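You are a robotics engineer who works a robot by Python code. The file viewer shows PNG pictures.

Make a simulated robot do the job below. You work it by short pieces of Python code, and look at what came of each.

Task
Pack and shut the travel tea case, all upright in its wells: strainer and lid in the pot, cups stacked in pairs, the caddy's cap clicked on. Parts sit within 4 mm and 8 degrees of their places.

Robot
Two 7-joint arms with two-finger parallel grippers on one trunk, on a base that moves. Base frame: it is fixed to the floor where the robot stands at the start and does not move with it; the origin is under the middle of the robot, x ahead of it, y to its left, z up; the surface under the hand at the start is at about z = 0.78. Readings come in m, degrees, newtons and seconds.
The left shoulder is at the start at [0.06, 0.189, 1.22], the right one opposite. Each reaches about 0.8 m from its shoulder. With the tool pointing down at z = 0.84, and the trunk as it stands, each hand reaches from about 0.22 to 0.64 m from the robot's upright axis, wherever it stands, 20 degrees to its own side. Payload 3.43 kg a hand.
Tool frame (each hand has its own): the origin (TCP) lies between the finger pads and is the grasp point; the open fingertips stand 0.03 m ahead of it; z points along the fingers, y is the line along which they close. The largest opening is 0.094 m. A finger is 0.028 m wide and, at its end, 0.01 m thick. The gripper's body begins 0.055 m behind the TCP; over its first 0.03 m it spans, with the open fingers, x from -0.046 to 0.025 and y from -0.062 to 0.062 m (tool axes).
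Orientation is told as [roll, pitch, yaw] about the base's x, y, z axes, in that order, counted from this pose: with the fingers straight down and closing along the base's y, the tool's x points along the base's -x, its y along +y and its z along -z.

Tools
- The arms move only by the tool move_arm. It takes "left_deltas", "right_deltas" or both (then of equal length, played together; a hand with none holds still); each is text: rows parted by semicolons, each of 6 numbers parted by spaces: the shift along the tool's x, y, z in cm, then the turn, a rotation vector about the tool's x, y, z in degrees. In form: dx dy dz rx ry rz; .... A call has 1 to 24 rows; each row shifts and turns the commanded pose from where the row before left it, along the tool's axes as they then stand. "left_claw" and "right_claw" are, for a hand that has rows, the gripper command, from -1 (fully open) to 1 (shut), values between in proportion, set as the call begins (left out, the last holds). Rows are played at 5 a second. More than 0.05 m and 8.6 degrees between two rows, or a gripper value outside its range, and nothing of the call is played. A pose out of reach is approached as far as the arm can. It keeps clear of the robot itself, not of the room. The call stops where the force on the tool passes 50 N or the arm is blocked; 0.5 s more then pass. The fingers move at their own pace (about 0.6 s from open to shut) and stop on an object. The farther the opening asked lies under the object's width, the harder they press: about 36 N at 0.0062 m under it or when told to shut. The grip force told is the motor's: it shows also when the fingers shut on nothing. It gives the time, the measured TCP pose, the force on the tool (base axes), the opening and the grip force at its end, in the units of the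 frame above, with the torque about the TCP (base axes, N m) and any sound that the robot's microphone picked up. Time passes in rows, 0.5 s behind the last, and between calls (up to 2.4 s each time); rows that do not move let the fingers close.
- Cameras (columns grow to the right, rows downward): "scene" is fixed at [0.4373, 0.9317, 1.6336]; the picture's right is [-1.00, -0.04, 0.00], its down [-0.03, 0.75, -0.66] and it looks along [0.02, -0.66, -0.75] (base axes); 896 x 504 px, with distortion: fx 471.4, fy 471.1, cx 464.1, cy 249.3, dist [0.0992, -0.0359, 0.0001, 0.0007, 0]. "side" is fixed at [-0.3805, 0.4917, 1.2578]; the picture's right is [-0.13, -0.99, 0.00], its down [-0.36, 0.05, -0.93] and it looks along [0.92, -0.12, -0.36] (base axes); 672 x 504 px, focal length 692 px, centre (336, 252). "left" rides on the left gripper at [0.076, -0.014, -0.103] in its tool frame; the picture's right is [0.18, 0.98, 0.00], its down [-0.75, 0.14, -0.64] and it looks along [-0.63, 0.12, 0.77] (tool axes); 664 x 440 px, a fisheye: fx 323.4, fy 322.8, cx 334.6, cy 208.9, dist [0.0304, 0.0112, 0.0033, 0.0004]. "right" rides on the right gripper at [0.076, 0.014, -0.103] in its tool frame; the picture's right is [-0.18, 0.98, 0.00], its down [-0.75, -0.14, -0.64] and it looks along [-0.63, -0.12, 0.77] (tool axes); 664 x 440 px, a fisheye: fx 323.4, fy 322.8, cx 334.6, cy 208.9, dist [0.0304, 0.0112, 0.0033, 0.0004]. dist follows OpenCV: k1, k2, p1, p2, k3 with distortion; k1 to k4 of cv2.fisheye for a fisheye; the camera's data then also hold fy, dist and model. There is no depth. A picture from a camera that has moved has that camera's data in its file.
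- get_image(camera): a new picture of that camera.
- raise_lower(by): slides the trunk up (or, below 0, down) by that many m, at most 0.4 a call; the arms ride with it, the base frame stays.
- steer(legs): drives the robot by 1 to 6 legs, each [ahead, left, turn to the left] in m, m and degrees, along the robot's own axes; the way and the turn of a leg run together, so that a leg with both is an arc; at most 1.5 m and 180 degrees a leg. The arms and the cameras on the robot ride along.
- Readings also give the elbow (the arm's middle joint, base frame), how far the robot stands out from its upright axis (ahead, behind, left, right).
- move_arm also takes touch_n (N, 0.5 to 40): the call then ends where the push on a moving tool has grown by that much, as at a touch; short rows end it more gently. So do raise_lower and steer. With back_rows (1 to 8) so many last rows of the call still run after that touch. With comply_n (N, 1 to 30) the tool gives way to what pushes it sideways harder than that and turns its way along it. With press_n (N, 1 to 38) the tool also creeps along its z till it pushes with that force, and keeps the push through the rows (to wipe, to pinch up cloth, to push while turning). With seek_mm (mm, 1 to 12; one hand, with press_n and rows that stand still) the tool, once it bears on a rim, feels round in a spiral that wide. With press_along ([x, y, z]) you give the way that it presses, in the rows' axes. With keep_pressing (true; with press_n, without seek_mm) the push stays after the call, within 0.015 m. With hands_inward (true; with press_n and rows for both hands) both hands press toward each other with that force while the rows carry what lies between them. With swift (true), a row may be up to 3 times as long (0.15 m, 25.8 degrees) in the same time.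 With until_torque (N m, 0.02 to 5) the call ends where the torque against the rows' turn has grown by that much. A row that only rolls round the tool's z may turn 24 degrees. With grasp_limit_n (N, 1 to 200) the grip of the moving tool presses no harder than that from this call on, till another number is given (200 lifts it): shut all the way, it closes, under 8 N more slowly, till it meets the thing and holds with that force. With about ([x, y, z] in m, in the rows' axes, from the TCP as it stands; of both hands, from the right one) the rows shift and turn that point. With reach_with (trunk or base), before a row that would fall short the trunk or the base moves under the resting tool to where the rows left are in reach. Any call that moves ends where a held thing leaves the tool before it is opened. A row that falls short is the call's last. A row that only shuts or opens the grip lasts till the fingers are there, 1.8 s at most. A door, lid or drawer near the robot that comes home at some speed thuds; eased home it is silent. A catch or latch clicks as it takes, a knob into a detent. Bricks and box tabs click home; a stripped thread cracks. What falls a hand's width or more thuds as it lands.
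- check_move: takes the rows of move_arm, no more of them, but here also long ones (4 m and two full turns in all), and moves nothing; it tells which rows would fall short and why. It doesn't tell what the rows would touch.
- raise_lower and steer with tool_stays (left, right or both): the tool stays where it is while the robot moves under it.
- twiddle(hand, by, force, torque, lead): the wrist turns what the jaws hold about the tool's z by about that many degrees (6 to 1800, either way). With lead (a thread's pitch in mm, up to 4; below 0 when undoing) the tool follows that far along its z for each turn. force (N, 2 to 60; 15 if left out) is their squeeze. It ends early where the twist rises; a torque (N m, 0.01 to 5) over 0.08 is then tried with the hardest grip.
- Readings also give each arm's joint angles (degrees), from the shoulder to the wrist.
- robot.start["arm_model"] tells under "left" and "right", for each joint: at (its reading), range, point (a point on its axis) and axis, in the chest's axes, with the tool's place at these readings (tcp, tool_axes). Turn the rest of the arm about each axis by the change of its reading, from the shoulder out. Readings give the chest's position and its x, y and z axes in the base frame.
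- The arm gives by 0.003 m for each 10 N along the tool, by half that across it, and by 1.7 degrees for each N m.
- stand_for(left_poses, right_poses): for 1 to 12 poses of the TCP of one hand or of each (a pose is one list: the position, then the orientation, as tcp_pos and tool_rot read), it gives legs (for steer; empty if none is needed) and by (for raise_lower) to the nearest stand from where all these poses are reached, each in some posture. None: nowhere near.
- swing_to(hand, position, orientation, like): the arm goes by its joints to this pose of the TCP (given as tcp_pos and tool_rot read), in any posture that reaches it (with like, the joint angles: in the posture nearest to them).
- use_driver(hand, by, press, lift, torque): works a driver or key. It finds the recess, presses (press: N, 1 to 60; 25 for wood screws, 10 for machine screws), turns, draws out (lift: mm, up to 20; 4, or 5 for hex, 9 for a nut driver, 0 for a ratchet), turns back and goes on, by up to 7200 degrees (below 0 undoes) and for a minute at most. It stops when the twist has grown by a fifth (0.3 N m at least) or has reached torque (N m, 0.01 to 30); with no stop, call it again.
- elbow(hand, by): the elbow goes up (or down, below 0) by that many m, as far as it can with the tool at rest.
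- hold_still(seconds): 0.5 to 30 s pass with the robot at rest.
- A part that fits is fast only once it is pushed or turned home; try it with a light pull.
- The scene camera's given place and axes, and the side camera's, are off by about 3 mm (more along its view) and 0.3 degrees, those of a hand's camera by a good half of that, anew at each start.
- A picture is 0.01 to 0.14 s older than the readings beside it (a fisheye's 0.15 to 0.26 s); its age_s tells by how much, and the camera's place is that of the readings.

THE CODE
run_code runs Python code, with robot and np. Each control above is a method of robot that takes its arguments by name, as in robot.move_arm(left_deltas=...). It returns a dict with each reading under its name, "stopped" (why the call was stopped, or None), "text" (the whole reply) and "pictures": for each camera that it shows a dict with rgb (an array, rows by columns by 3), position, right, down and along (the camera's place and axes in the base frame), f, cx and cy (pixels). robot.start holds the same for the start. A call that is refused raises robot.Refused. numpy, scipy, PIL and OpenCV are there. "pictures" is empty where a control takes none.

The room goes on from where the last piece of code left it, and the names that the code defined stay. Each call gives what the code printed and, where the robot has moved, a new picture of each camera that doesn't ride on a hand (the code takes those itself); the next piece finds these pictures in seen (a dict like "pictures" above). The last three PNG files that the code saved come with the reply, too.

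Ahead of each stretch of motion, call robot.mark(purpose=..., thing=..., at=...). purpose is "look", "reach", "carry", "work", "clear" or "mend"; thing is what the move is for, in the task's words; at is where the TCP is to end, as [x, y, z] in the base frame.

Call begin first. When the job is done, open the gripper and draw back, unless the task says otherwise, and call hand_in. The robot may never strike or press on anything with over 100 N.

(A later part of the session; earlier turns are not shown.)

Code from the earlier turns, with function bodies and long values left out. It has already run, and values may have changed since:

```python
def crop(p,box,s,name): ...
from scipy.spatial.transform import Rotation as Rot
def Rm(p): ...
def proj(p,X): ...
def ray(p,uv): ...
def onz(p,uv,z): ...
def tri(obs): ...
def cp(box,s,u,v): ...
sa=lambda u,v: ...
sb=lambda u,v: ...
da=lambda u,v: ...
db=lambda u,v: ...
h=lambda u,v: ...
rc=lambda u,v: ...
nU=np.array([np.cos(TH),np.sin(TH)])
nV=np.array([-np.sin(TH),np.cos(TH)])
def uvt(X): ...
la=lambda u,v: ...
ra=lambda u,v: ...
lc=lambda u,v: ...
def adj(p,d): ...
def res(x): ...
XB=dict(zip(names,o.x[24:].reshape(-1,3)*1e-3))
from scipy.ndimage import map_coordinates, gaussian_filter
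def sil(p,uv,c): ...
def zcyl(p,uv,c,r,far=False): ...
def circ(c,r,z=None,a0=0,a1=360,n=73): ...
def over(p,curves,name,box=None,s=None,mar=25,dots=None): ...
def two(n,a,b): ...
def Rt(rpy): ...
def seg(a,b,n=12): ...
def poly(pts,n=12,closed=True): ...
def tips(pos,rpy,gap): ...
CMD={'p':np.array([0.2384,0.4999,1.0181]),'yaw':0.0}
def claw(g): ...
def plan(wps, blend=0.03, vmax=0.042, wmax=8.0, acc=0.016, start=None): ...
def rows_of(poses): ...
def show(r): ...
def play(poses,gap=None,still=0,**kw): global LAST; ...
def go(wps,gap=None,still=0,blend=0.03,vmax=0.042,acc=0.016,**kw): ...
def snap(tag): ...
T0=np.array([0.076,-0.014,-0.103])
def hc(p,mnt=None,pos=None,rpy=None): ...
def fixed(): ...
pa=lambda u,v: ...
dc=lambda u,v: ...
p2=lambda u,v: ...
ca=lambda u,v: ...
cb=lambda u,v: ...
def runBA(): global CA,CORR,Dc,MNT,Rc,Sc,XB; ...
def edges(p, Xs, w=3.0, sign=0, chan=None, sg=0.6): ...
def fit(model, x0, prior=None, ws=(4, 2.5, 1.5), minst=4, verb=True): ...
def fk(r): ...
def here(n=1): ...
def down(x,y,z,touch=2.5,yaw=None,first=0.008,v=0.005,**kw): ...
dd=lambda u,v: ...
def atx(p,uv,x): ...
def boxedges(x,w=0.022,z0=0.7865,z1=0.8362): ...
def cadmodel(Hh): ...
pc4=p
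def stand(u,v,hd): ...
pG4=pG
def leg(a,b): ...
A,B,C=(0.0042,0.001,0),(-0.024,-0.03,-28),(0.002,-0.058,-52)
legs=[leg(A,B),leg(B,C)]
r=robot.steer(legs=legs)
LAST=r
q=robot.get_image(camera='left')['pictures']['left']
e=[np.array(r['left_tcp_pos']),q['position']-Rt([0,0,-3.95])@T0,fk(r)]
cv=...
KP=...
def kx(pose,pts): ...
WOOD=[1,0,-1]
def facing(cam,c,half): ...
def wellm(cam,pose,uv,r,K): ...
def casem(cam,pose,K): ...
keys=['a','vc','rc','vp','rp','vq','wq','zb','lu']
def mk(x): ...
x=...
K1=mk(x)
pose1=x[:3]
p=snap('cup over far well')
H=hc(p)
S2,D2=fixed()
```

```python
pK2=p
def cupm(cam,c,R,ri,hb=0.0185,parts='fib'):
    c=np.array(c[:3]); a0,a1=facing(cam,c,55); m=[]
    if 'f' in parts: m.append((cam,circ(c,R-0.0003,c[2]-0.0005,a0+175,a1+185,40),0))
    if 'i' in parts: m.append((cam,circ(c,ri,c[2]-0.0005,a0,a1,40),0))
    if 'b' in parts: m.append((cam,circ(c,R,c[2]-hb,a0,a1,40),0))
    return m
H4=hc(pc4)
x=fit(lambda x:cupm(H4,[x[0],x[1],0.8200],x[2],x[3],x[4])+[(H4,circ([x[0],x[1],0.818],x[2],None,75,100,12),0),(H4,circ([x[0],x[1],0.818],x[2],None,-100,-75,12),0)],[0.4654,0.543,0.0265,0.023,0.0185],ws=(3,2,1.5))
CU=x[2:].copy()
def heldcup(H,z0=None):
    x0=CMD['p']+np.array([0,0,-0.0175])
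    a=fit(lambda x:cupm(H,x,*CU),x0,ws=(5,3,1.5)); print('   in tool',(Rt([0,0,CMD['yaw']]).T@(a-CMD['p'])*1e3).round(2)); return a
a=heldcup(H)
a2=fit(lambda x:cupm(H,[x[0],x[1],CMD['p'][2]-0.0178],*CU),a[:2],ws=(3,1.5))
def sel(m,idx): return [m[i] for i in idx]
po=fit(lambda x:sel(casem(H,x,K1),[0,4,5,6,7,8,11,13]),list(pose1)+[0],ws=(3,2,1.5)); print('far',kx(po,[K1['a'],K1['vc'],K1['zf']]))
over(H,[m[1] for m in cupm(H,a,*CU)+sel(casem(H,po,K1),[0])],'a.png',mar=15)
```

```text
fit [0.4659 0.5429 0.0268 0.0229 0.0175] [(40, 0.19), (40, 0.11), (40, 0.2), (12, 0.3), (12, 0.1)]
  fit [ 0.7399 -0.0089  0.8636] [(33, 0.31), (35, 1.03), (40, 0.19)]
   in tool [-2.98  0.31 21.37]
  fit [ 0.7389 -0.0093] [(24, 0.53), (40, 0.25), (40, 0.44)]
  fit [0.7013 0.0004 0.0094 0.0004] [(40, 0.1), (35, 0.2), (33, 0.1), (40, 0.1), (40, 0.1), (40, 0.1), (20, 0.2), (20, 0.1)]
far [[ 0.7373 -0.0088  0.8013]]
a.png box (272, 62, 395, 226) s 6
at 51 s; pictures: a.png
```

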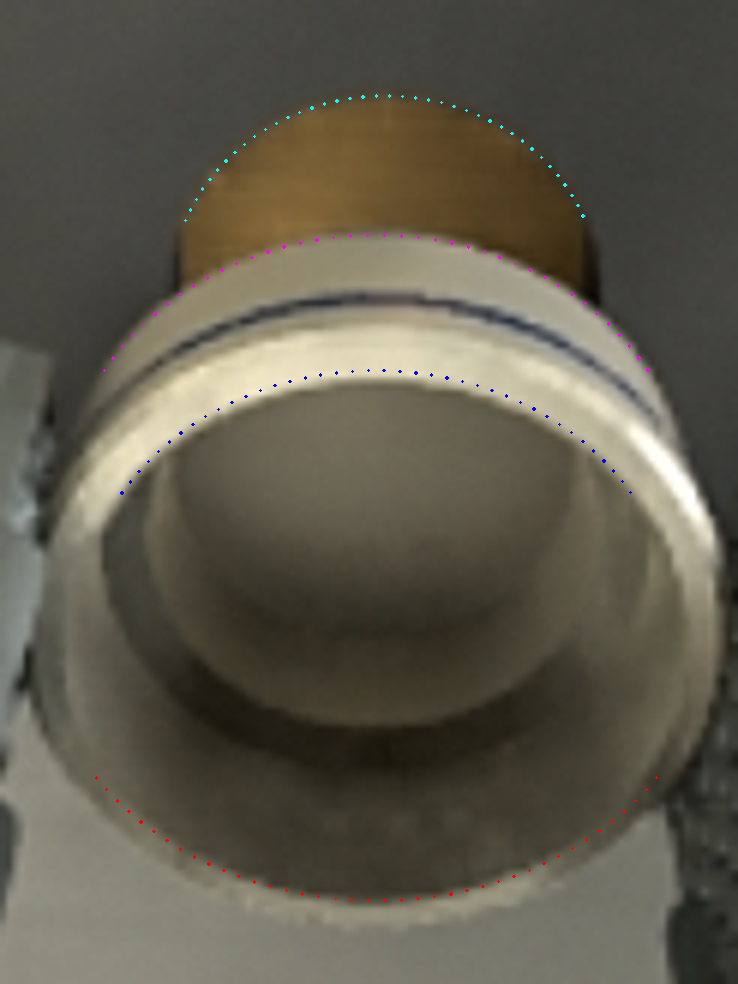

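```python
HG=hc(pG4)
def intool(a,p): return Rt([0,0,p['cyaw']]).T@(np.array(a[:3])-p['cmd'])
a=fit(lambda x:cupm(HG,x,*CU),[0.467,0.5435,0.820],ws=(1.5,1.2)); print(intool(a,pG4)*1e3)
for parts in 'fib':
    b=fit(lambda x:cupm(HG,[x[0],x[1],0.820],*CU,parts=parts),a[:2],ws=(1.5,1.2)); print(parts,intool([b[0],b[1],.82],pG4)*1e3)
over(HG,[m[1] for m in cupm(HG,a,*CU)],'a.png',box=(270,90,400,225)); over(H4,[m[1] for m in cupm(H4,[0.4659,0.5429,0.82],*CU)],'b.png',mar=12)
d=np.abs(pG4['rgb'].astype(int)-pK2['rgb'].astype(int)).astype('uint8'); crop(np.hstack([pG4['rgb'][:,:335],pK2['rgb'][:,335:]]),(270,90,400,225),8,'c.png')
```

```text
fit [0.4665 0.5434 0.8217] [(40, 0.12), (40, 0.16), (37, 0.34)]
[-1.2037 -0.0113 16.1043]
  fit [0.4652 0.5439] [(26, 0.23)]
f [-0.1219  0.8929 17.8   ]
  fit [0.4672 0.5439] [(40, 0.16)]
i [-1.9856  0.2165 17.8   ]
  fit [0.467  0.5435] [(40, 0.21)]
b [-1.6516 -0.042  17.8   ]
a.png box (270, 90, 400, 225) s 8
b.png box (281, 61, 385, 180) s 9
at 51 s; pictures: a.png, b.png, c.png
```

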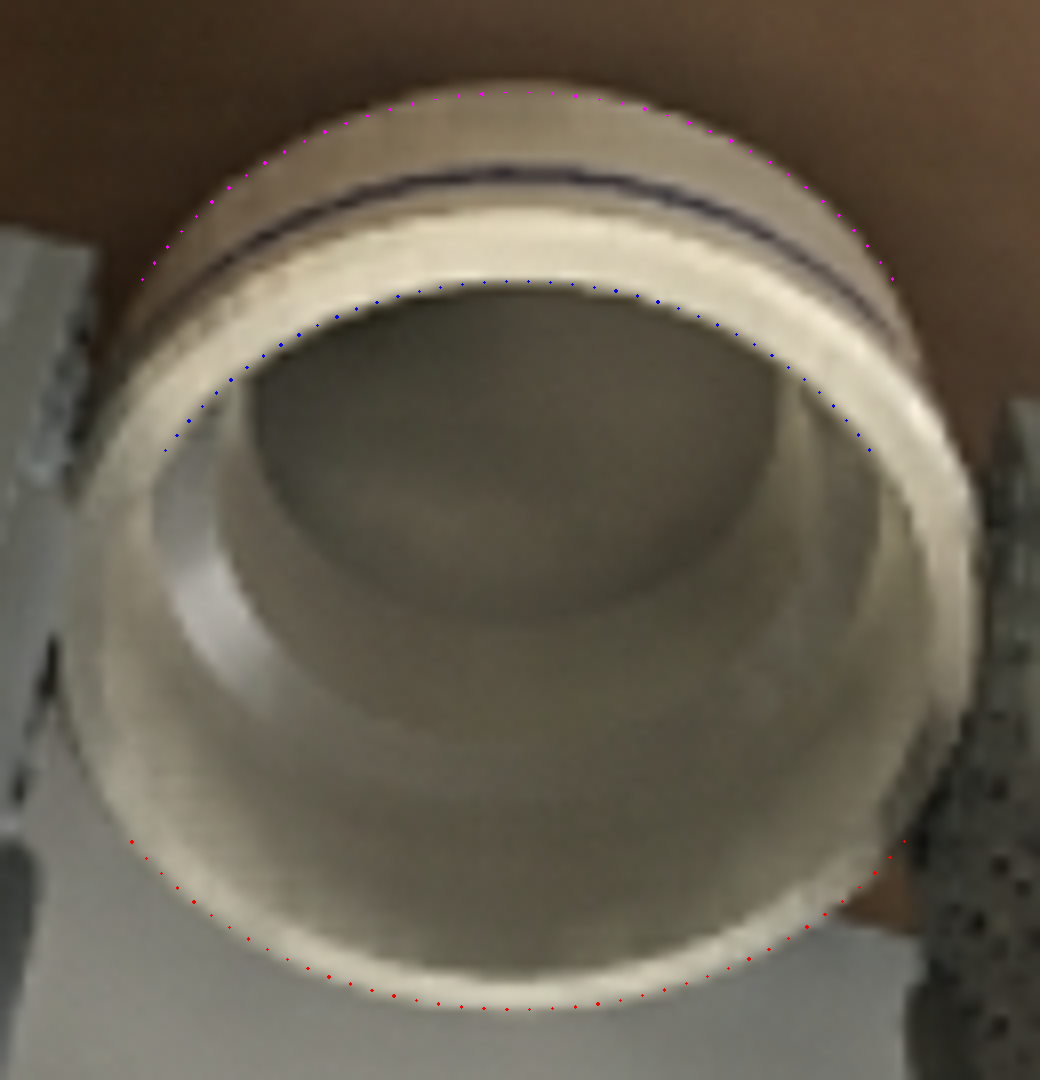

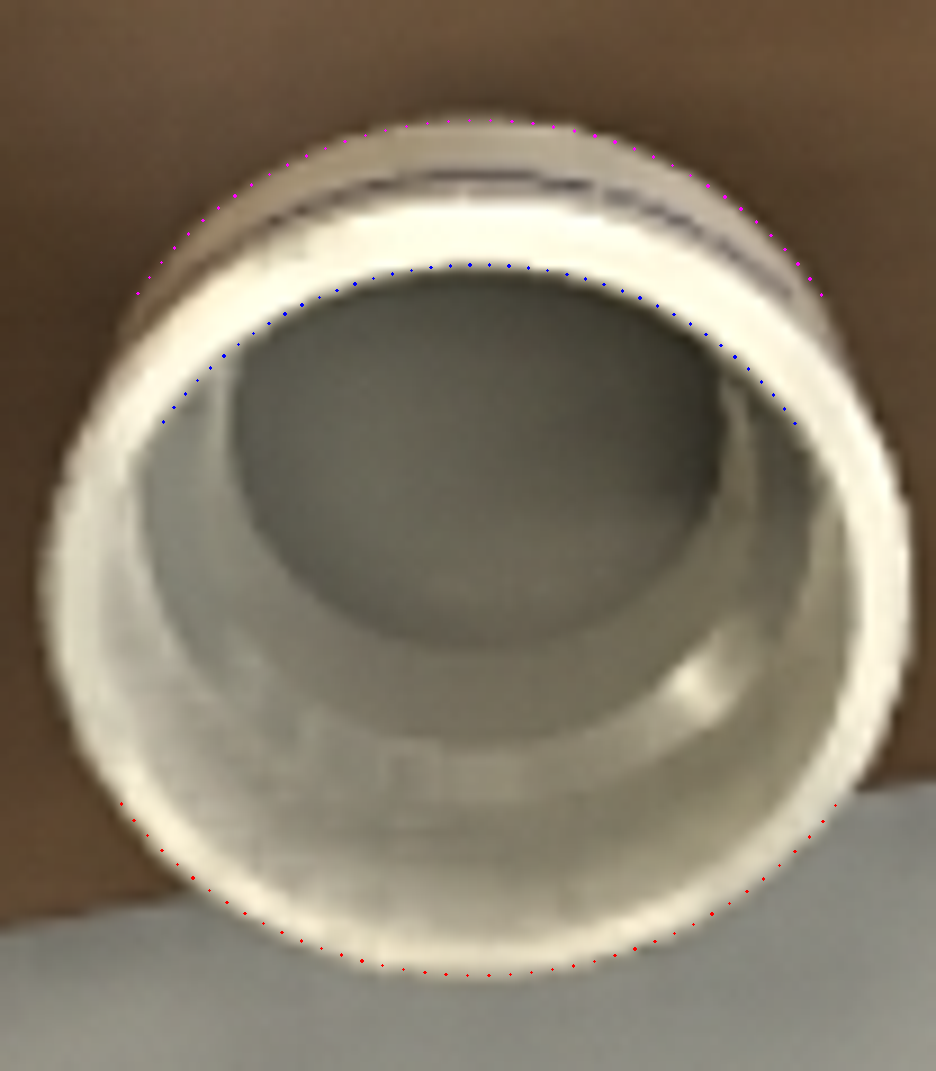

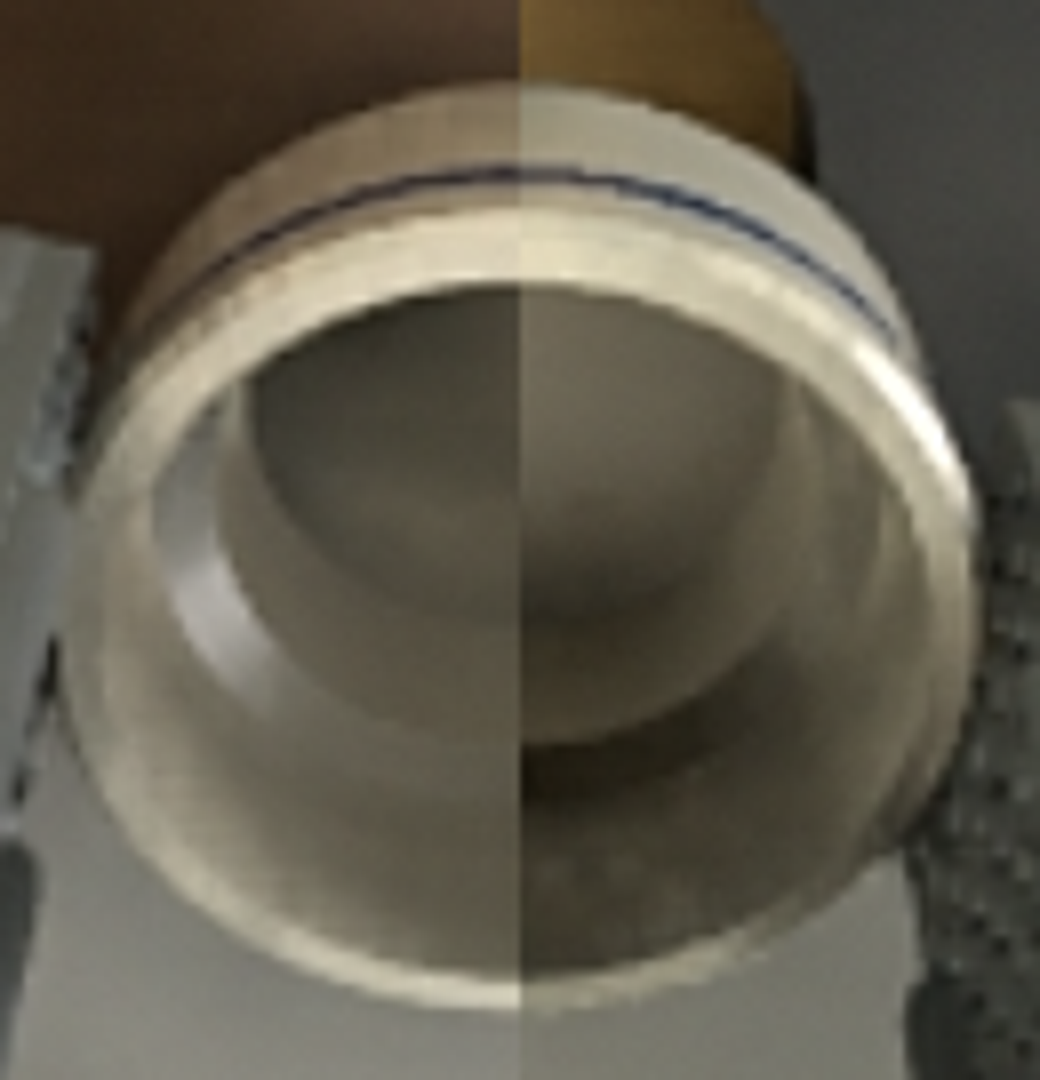

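```python
robot.mark(purpose='carry',thing='cup',at=[0.7358,-0.009,0.839])
down(0.7358,-0.0090,0.835)
p=snap('cup in far well'); H=hc(p); S2,D2=fixed()
crop(p,(100,0,600,270),2.6,'a.png'); crop(D2,(470,200,600,300),9,'b.png')
```

```text
t 54.4 stop stopped in row 11 (left hand): the force on the tool changed by as much as was asked; the commanded pose now lies on the row's line, as far along as the tool got | cmd [ 0.7358 -0.009   0.835 ] 9.3 | tcp [0.7349, -0.0089, 0.8383] [0.0, 0.1, 9.2] F [0.1, -0.3, 0.4] T [0.01, -0.02, -0.02] gap 0.0522 gf 13.4 J [49.9, 80.8, 13.1, 37.9, 0.0, 48.3, 11.3]
   > left joints allow a turn about the tool's z of: [180.0, -160.0]
   > stopped in row 11 (left hand): the force on the tool changed by as much as was asked; the commanded pose now lies on the row's line, as far along as the tool got
z now 0.8375652522072299
cup in far well cam in tool [ 0.0766 -0.0146 -0.1011] along [-0.6306  0.1192  0.7669] right [ 0.1838  0.9829 -0.0017]
at 54 s; pictures: scene, side, a.png, b.png
```

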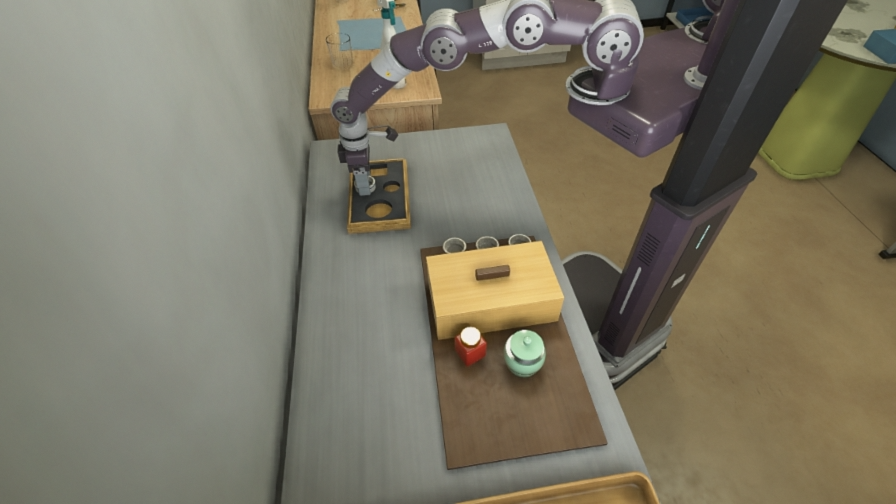

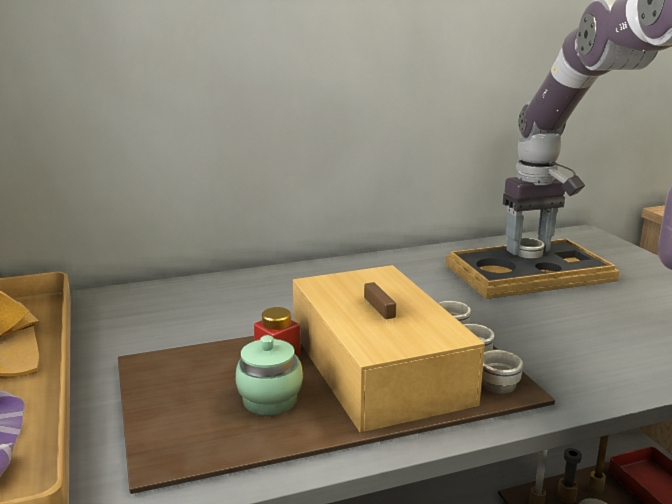

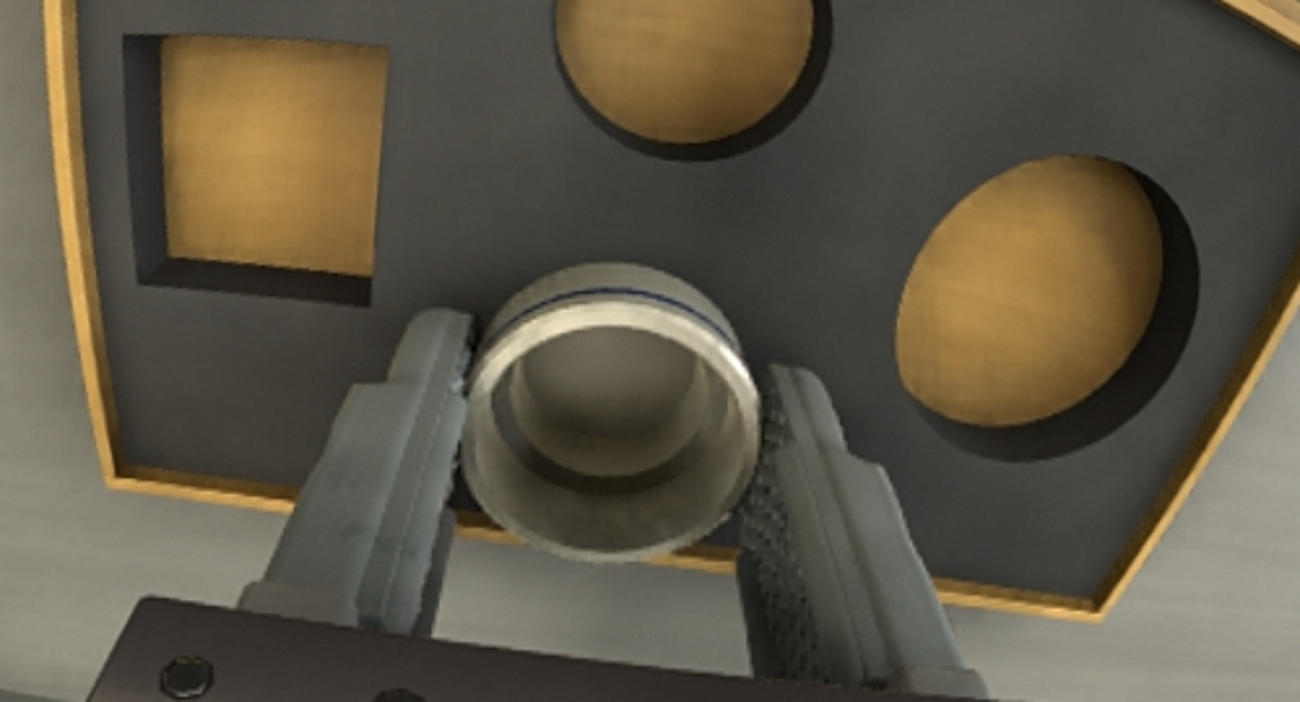

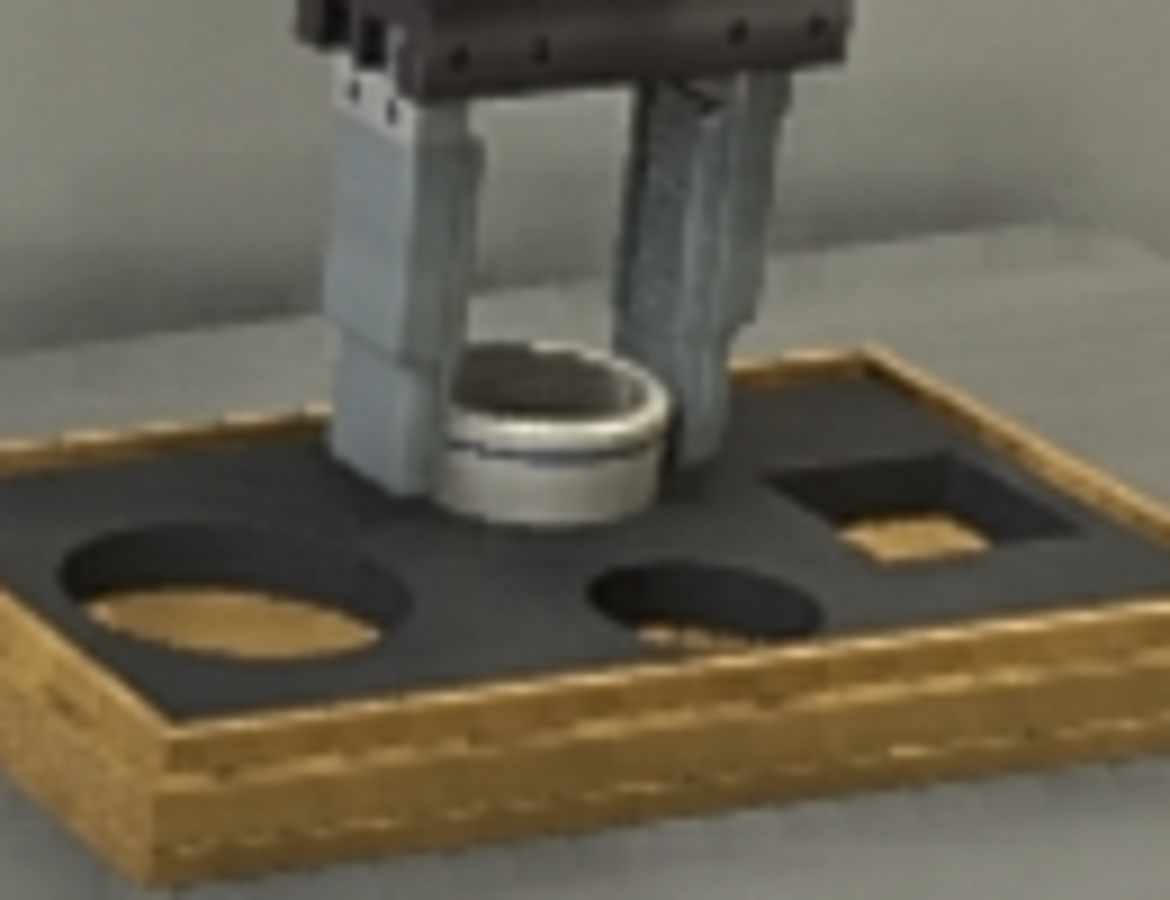

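```python
pK3=p
def release_to(wps,gap,lift,blend=0.03,**kw):
    x0,y0=CMD['p'][:2]
    bl=[0.018]+[blend]*len(wps)
    return play(np.vstack([here(2),plan([[x0,y0,lift,CMD['yaw']]]+wps,blend=bl)]),gap=gap,still=2,**kw)
c3=XB['cup3']
robot.mark(purpose='reach',thing='cup',at=[c3[0],c3[1],0.838])
release_to([[c3[0],c3[1],0.895,12],[c3[0],c3[1],0.872,12]],0.066,0.885,blend=0.02)
p=snap('over cup3'); H=hc(p); S2,D2=fixed()
a=fit(lambda x:cupm(H,[x[0],x[1],0.8207],*CU),c3[:2],ws=(2.5,1.5))
over(H,[m[1] for m in cupm(H,[a[0],a[1],0.8207],*CU)]+[circ(XB['cup2'],0.0265),poly([XB[k] for k in ('cvNL','cvFL','cvFR','cvNR')],60)],'a.png',box=(150,0,664,270),s=2.6)
```

```text
t 58.5 stop None | cmd [0.4899 0.2043 0.872 ] 12.0 | tcp [0.4897, 0.2067, 0.8716] [-0.1, 0.2, 11.9] F [0.3, -0.6, 0.1] T [0.02, -0.01, -0.03] gap 0.066 gf 0.1 J [85.7, 37.8, 44.0, 85.5, 0.3, 12.8, -22.1]
   > left joints allow a turn about the tool's z of: [150.0, -190.0]
over cup3 cam in tool [ 0.0765 -0.0153 -0.1012] along [-0.6313  0.1181  0.7664] right [0.1839 0.9829 0.    ]
  fit [0.4914 0.2049] [(8, 1.13), (40, 0.29), (40, 0.18)]
a.png box (150, 0, 664, 270) s 2.6
at 58 s; pictures: scene, side, a.png
```

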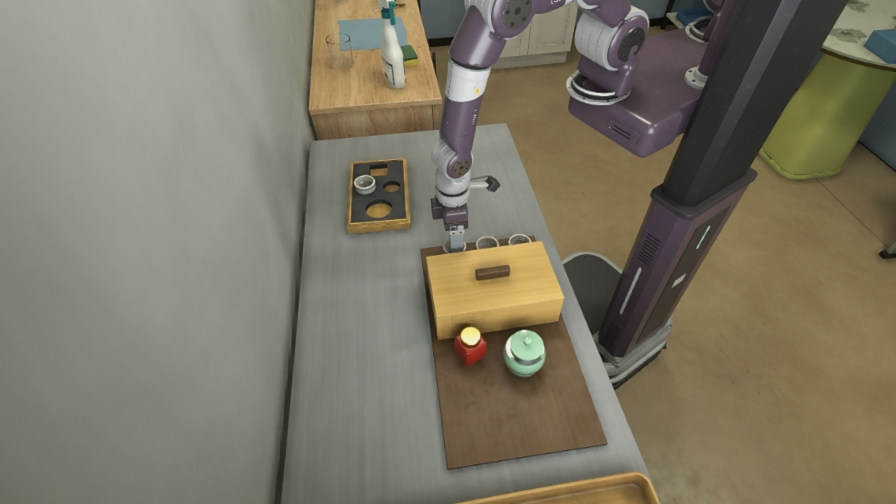

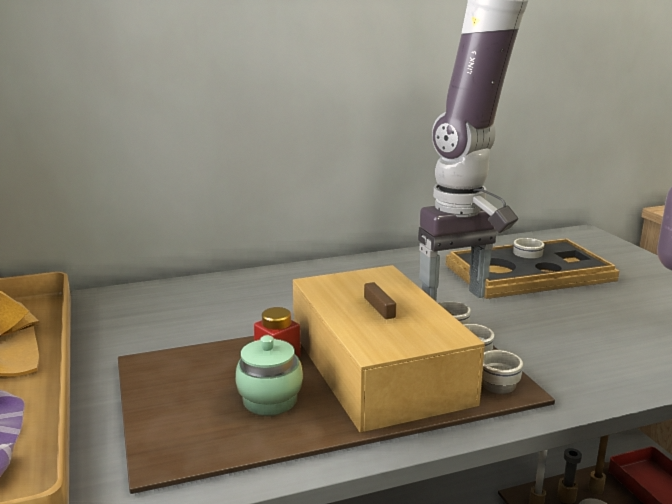

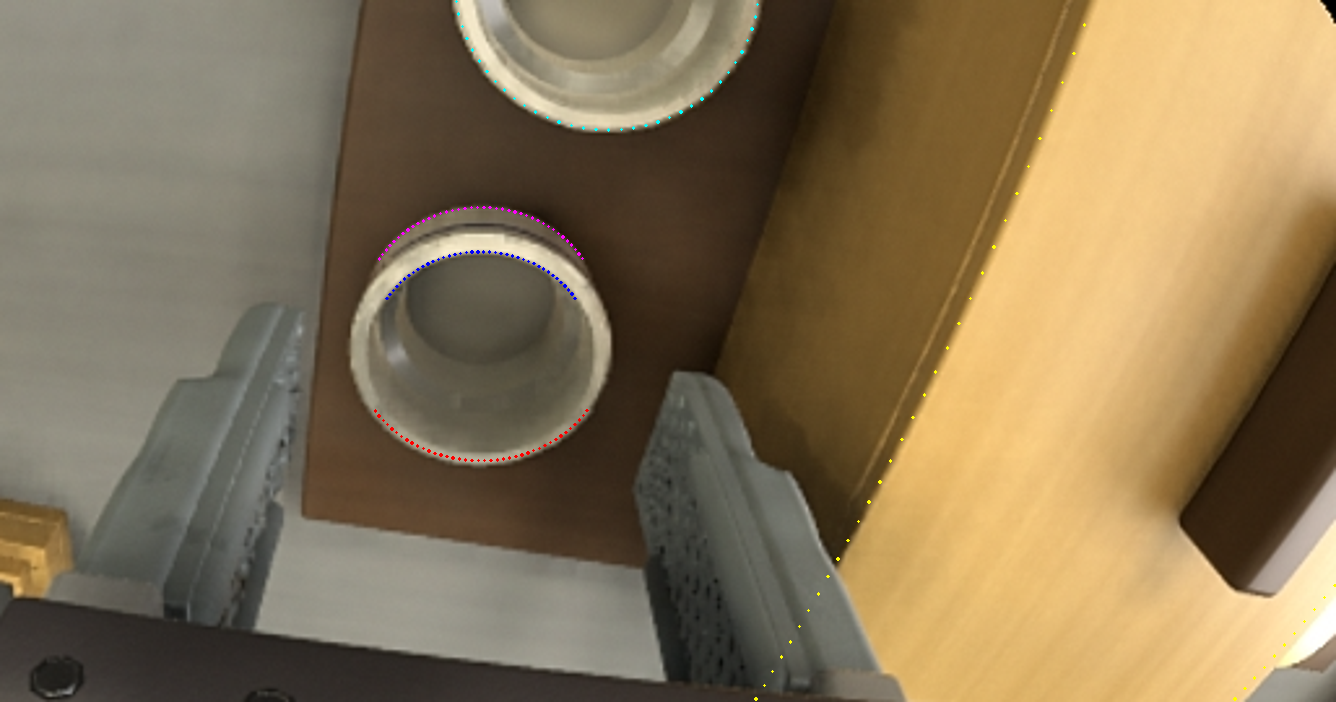

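```python
a=fit(lambda x:cupm(H,x,*CU),[0.4906,0.2048,0.823],ws=(1.5,1.2))
def held(p,x0=(-0.001,0,0.0165),ws=(2,1.5,1.2)):
    Hh=hc(p); R=Rt([0,0,p['cyaw']])
    c=p['cmd']+R@np.array(x0)
    b=fit(lambda x:cupm(Hh,[x[0],x[1],c[2]],*CU,parts='ib'),c[:2],ws=(4,2,1.5),verb=False)
    b=fit(lambda x:cupm(Hh,x,*CU),[b[0],b[1],c[2]],ws=ws); t=intool(b,p); print('   in tool',(t*1e3).round(2)); return t,b
assert np.linalg.norm(a[:2]-[0.4906,0.2048])<0.002
r=go([[a[0],a[1],0.839,12]]); assert not r['stopped']
robot.mark(purpose='carry',thing='cup',at=[0.737,-0.009,0.857])
play(here(4),gap=0,grasp_limit_n=15)
pG=snap('cup3 gripped'); t,b=held(pG); over(hc(pG),[m[1] for m in cupm(hc(pG),b,*CU)],'a.png',box=(270,90,400,225),s=6)
assert 0.047<LAST['left_finger_gap']<0.056
go([[a[0],a[1],0.915,12],[0.737,-0.009,0.92,9.3],[0.737,-0.009,0.90,9.3]],blend=[0.035,0.02],still=2)
p=snap('cup3 over far'); H=hc(p); S2,D2=fixed()
po=fit(lambda x:sel(casem(H,x,K1),[4,5,6,7,8,11,13]),list(pose1)+[0],ws=(3,2,1.5)); w=kx(po,[K1['a'],K1['vc'],0.8207])[0]; print('far',w)
lc_=fit(lambda x:cupm(H,[x[0],x[1],w[2]],*CU,parts='ib'),w[:2],ws=(3,2,1.5))
over(H,[m[1] for m in cupm(H,[lc_[0],lc_[1],w[2]],*CU,parts='ib')+cupm(H,CMD['p']+Rt([0,0,9.3])@t,*CU)],'b.png',mar=15)
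```

```text
fit [0.4906 0.2045 0.8235] [(40, 0.09), (40, 0.11), (40, 0.19)]
t 59.5 stop None | cmd [0.4906 0.2045 0.839 ] 12.0 | tcp [0.49, 0.2049, 0.8374] [-0.1, 0.2, 11.9] F [-0.6, 1.1, 0.5] T [0.01, 0.01, 0.0] gap 0.066 gf 0.1 J [85.4, 43.4, 44.7, 81.7, 0.4, 10.4, -22.0]
   > left joints allow a turn about the tool's z of: [150.0, -190.0]
t 61.2 stop None | cmd [0.4906 0.2045 0.839 ] 12.0 | tcp [0.4907, 0.2044, 0.8391] [0.3, 0.1, 11.9] F [0.3, -0.4, 0.3] T [0.0, 0.03, -0.01] gap 0.0522 gf 13.6 J [85.2, 43.4, 44.6, 81.7, -1.2, 10.0, -20.2]
   > left joints allow a turn about the tool's z of: [150.0, -190.0]
cup3 gripped cam in tool [ 0.0769 -0.015  -0.1023] along [-0.6325  0.1172  0.7656] right [0.1833 0.983  0.001 ]
  fit [0.4914 0.2046 0.8222] [(40, 0.11), (39, 0.29), (38, 0.52)]
   in tool [-0.82 -0.07 16.75]
a.png box (270, 90, 400, 225) s 6
t 64.1 stop None | cmd [ 0.737 -0.009  0.9  ] 9.3 | tcp [0.7339, -0.0106, 0.901] [-0.2, -0.2, 9.5] F [0.6, 0.4, -0.4] T [0.02, -0.01, 0.02] gap 0.0522 gf 13.7 J [49.8, 68.2, 16.5, 46.3, 0.1, 48.8, 11.6]
   > left joints allow a turn about the tool's z of: [180.0, -160.0]
cup3 over far cam in tool [ 0.076  -0.0139 -0.1019] along [-0.6322  0.1201  0.7655] right [ 0.1835  0.9831 -0.0028]
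  fit [ 0.7013 -0.0012  0.009   0.0061] [(29, 0.21), (6, 0.84), (0, None), (40, 0.15), (40, 0.2), (20, 0.16), (20, 0.06)]
far [ 0.7373 -0.0106  0.8268]
  fit [ 0.7371 -0.0081] [(40, 0.23), (40, 0.27)]
b.png box (271, 51, 397, 229) s 6
at 64 s; pictures: scene, side, a.png, b.png
```

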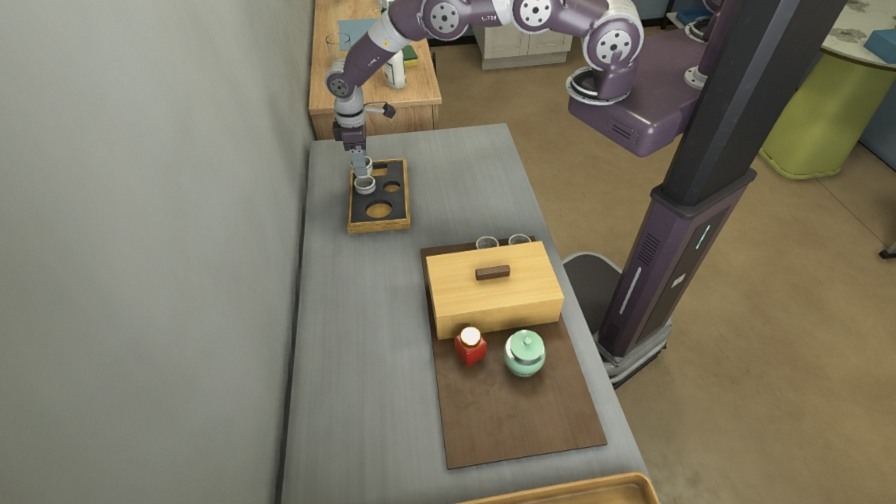

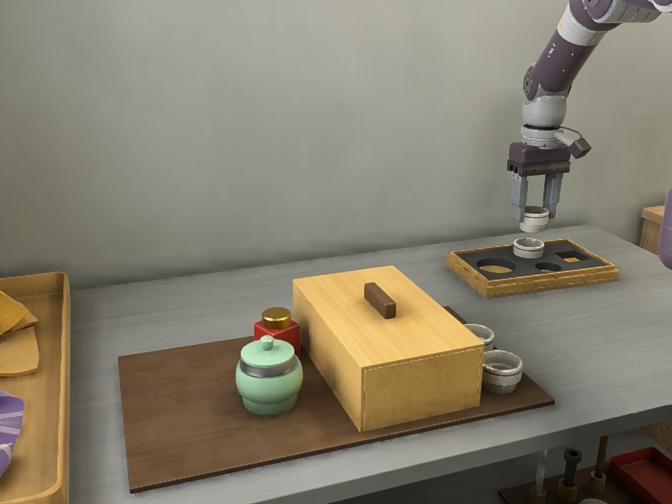

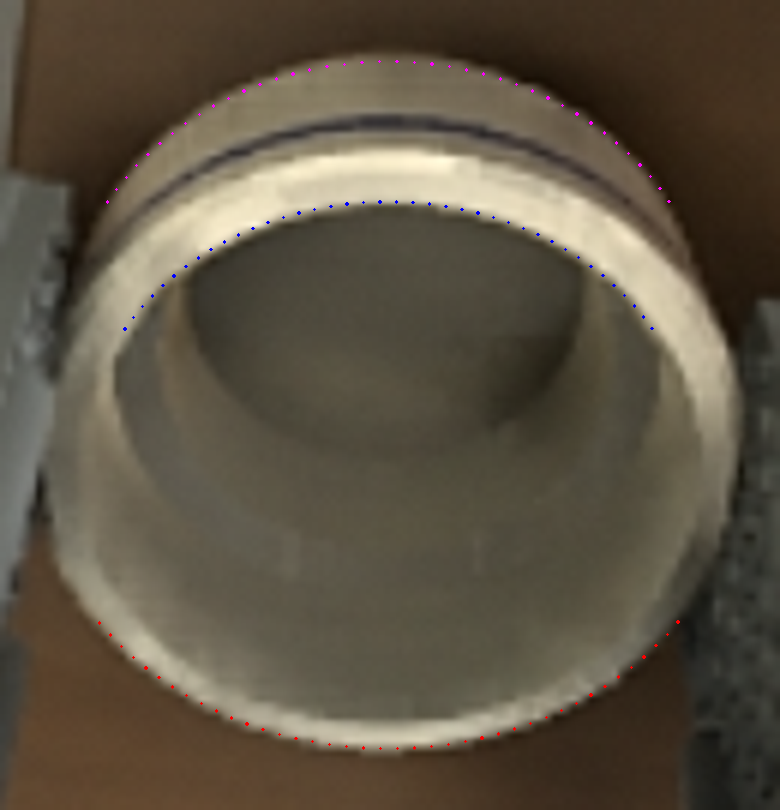

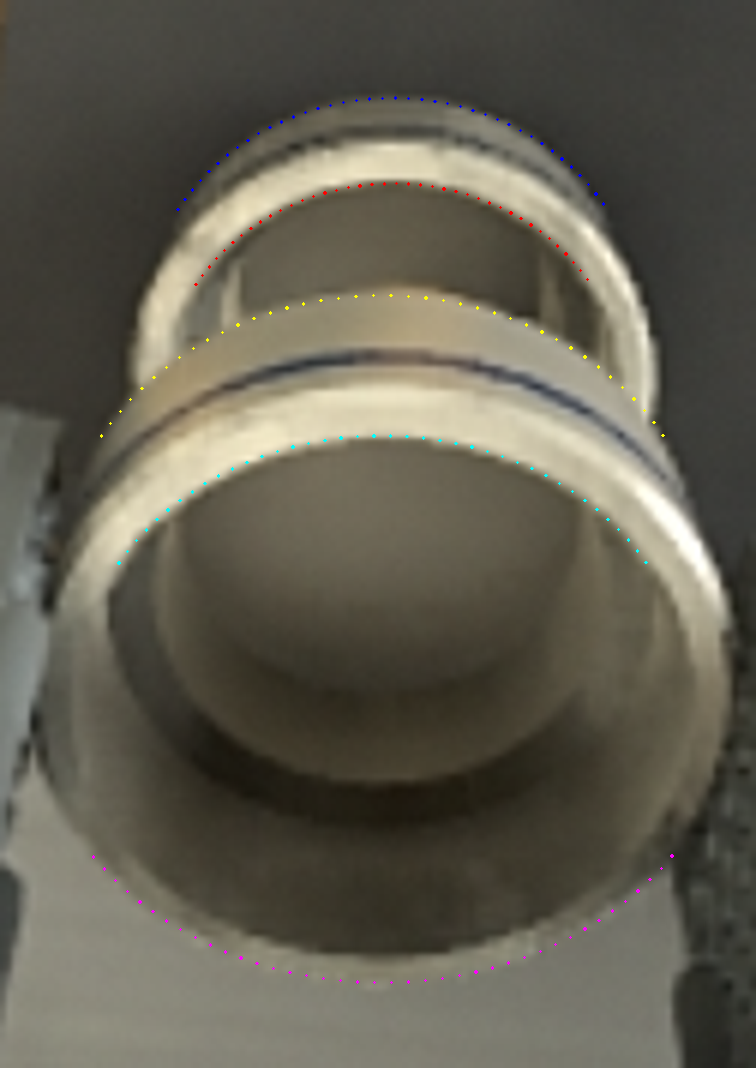

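```python
def coarse(model,x0,rng=0.005,step=0.001,idx=(0,1)):
    x0=np.array(x0,float); ms=model(x0); G={}
    for m in ms:
        ch=tuple(m[3]) if len(m)>3 and m[3] is not None else (1/3,1/3,1/3); k=(id(m[0]['rgb']),ch)
        if k not in G:
            im=m[0]['rgb'].astype(float)@np.array(ch); G[k]=(gaussian_filter(im,1.0,order=(0,1)),gaussian_filter(im,1.0,order=(1,0)))
    best=(-1,None)
    for dx in np.arange(-rng,rng+1e-9,step):
        for dy in np.arange(-rng,rng+1e-9,step):
            x=x0.copy(); x[idx[0]]+=dx; x[idx[1]]+=dy; s=0
            for m in model(x):
                ch=tuple(m[3]) if len(m)>3 and m[3] is not None else (1/3,1/3,1/3); gx,gy=G[(id(m[0]['rgb']),ch)]
                q=proj(m[0],m[1]); tt=np.gradient(q,axis=0); tt/=np.linalg.norm(tt,axis=1,keepdims=True)+1e-12
                v=-tt[:,1]*map_coordinates(gx,[q[:,1],q[:,0]],order=1)+tt[:,0]*map_coordinates(gy,[q[:,1],q[:,0]],order=1); s+=abs(v.sum())
            if s>best[0]: best=(s,x)
    return best[1]
def sqm(cam,pose,K):
    w,v=K['wq'],K['vq']; m=[]; R=Rot.from_euler('z',pose[2]*1000,degrees=True).as_matrix(); c=R.T@(cam['position']-kx(pose,[0,v,0])[0])
    for ax in (0,1):
        for s in (1,-1):
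            z=K['zb'] if s*c[ax]<w else K['zf']
            a=[0,0,z]; b=[0,0,z]; a[ax]=b[ax]=s*w; a[1-ax]=-.55*w; b[1-ax]=.55*w
            m.append((cam,kx(pose,seg(a,b,20)+[0,v,0]),0,WOOD))
    return m
def lipm(cam,pose,K,sides):
    m=[]
    for ax,s,t0,t1 in sides:
        a=[0,0,K['zl']]; b=[0,0,K['zl']]; a[ax]=b[ax]=s*K['lu' if ax==0 else 'lv']; a[1-ax]=t0; b[1-ax]=t1; m.append((cam,kx(pose,seg(a,b,30)),0,WOOD))
    return m
def cm(cam,x,K): return sqm(cam,x,K)+sel(wellm(cam,x,(0,K['vp']),K['rp'],K),[0,2])+sel(wellm(cam,x,(-K['a'],K['vc']),K['rc'],K),[2])
for q in (pK2,pK3,p):
    Hq=hc(q); x0=coarse(lambda x:cm(Hq,x,K1),list(pose1)+[0.001]); po=fit(lambda x:cm(Hq,x,K1),x0,ws=(3,2,1.5)); w=kx(po,[K1['a'],K1['vc'],0.8207])[0]; print(q['tag'],'far',w,'cmd',q['cmd'])
lc_=fit(lambda x:cupm(H,[x[0],x[1],w[2]],*CU,parts='ib'),[0.739,-0.008],ws=(3,2,1.5))
over(H,[m[1] for m in cm(H,po,K1)+cupm(H,[lc_[0],lc_[1],w[2]],*CU,parts='ib')]+[circ(lc_,CU[0],w[2]-.002)],'a.png',mar=15)
```

```text
fit [0.7013 0.0002 0.0093 0.0006] [(20, 0.1), (14, 0.1), (20, 0.2), (20, 0.2), (40, 0.1), (40, 0.1), (33, 0.1)]
cup over far well far [ 0.7373 -0.009   0.8213] cmd [ 0.737  -0.0097  0.885 ]
  fit [0.7009 0.001  0.0094 0.0004] [(20, 0.2), (20, 0.1), (20, 0.1), (20, 0.31), (40, 0.1), (40, 0.2), (37, 0.1)]
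cup in far well far [ 0.7369 -0.0082  0.8211] cmd [ 0.7358 -0.009   0.8376]
  fit [0.7025 0.0025 0.009  0.0007] [(20, 0.1), (11, 0.1), (20, 0.1), (20, 0.1), (40, 0.1), (40, 0.1), (33, 0.1)]
cup3 over far far [ 0.7384 -0.0069  0.8214] cmd [ 0.737 -0.009  0.9  ]
  fit [ 0.7384 -0.0076] [(40, 0.11), (40, 0.15)]
a.png box (190, 0, 517, 167) s 3
at 64 s; pictures: a.png
```

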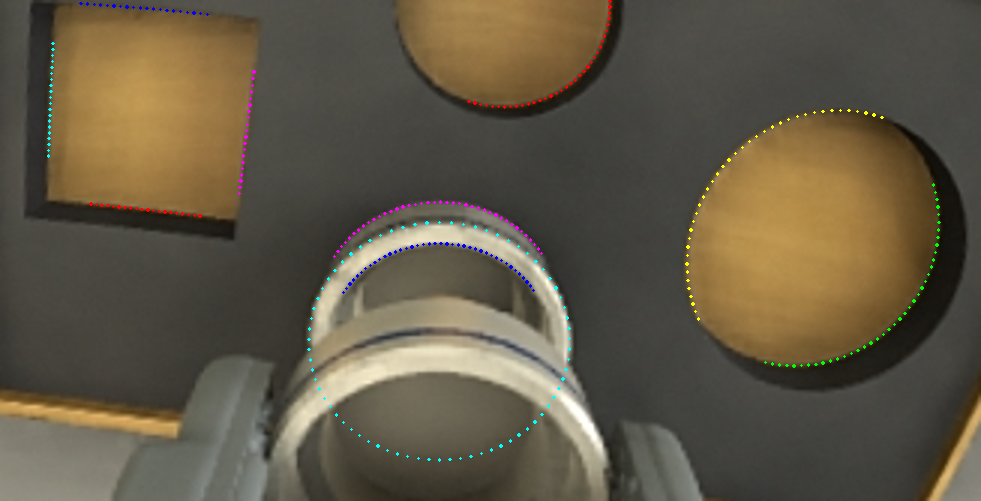

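```python
robot.mark(purpose='carry',thing='cup',at=[0.7373,-0.008,0.857])
down(0.7373,-0.0080,0.852)
p=snap('cup3 stacked'); H=hc(p); S2,D2=fixed()
x0=coarse(lambda x:cm(H,x,K1),list(pose1)+[0.001]); po=fit(lambda x:cm(H,x,K1),x0,ws=(3,2,1.5)); print(kx(po,[K1['a'],K1['vc'],0.8207])[0]); held(p)
crop(p,(100,0,600,270),2.6,'a.png'); crop(D2,(470,200,600,300),9,'b.png')
```

```text
t 66.8 stop stopped in row 11 (left hand): the force on the tool changed by as much as was asked; the commanded pose now lies on the row's line, as far along as the tool got | cmd [ 0.7373 -0.008   0.852 ] 9.3 | tcp [0.737, -0.0088, 0.8586] [-0.2, -0.2, 9.5] F [0.6, 0.2, 0.5] T [0.0, 0.01, -0.06] gap 0.0522 gf 14.1 J [50.0, 76.7, 14.2, 40.4, 0.1, 48.4, 11.4]
   > left joints allow a turn about the tool's z of: [180.0, -160.0]
   > stopped in row 11 (left hand): the force on the tool changed by as much as was asked; the commanded pose now lies on the row's line, as far along as the tool got
z now 0.8581765498729452
cup3 stacked cam in tool [ 0.0762 -0.014  -0.1018] along [-0.6304  0.1209  0.7668] right [ 0.1844  0.9829 -0.0033]
  fit [0.7002 0.0017 0.009  0.0005] [(20, 0.0), (20, 0.1), (20, 0.1), (20, 0.1), (40, 0.1), (40, 0.1), (32, 0.1)]
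[ 0.7361 -0.0077  0.8212]
  fit [ 0.7383 -0.0077  0.8412] [(29, 0.41), (40, 0.15), (24, 0.31)]
   in tool [-0.98  0.1  17.  ]
at 67 s; pictures: scene, side, a.png, b.png
```

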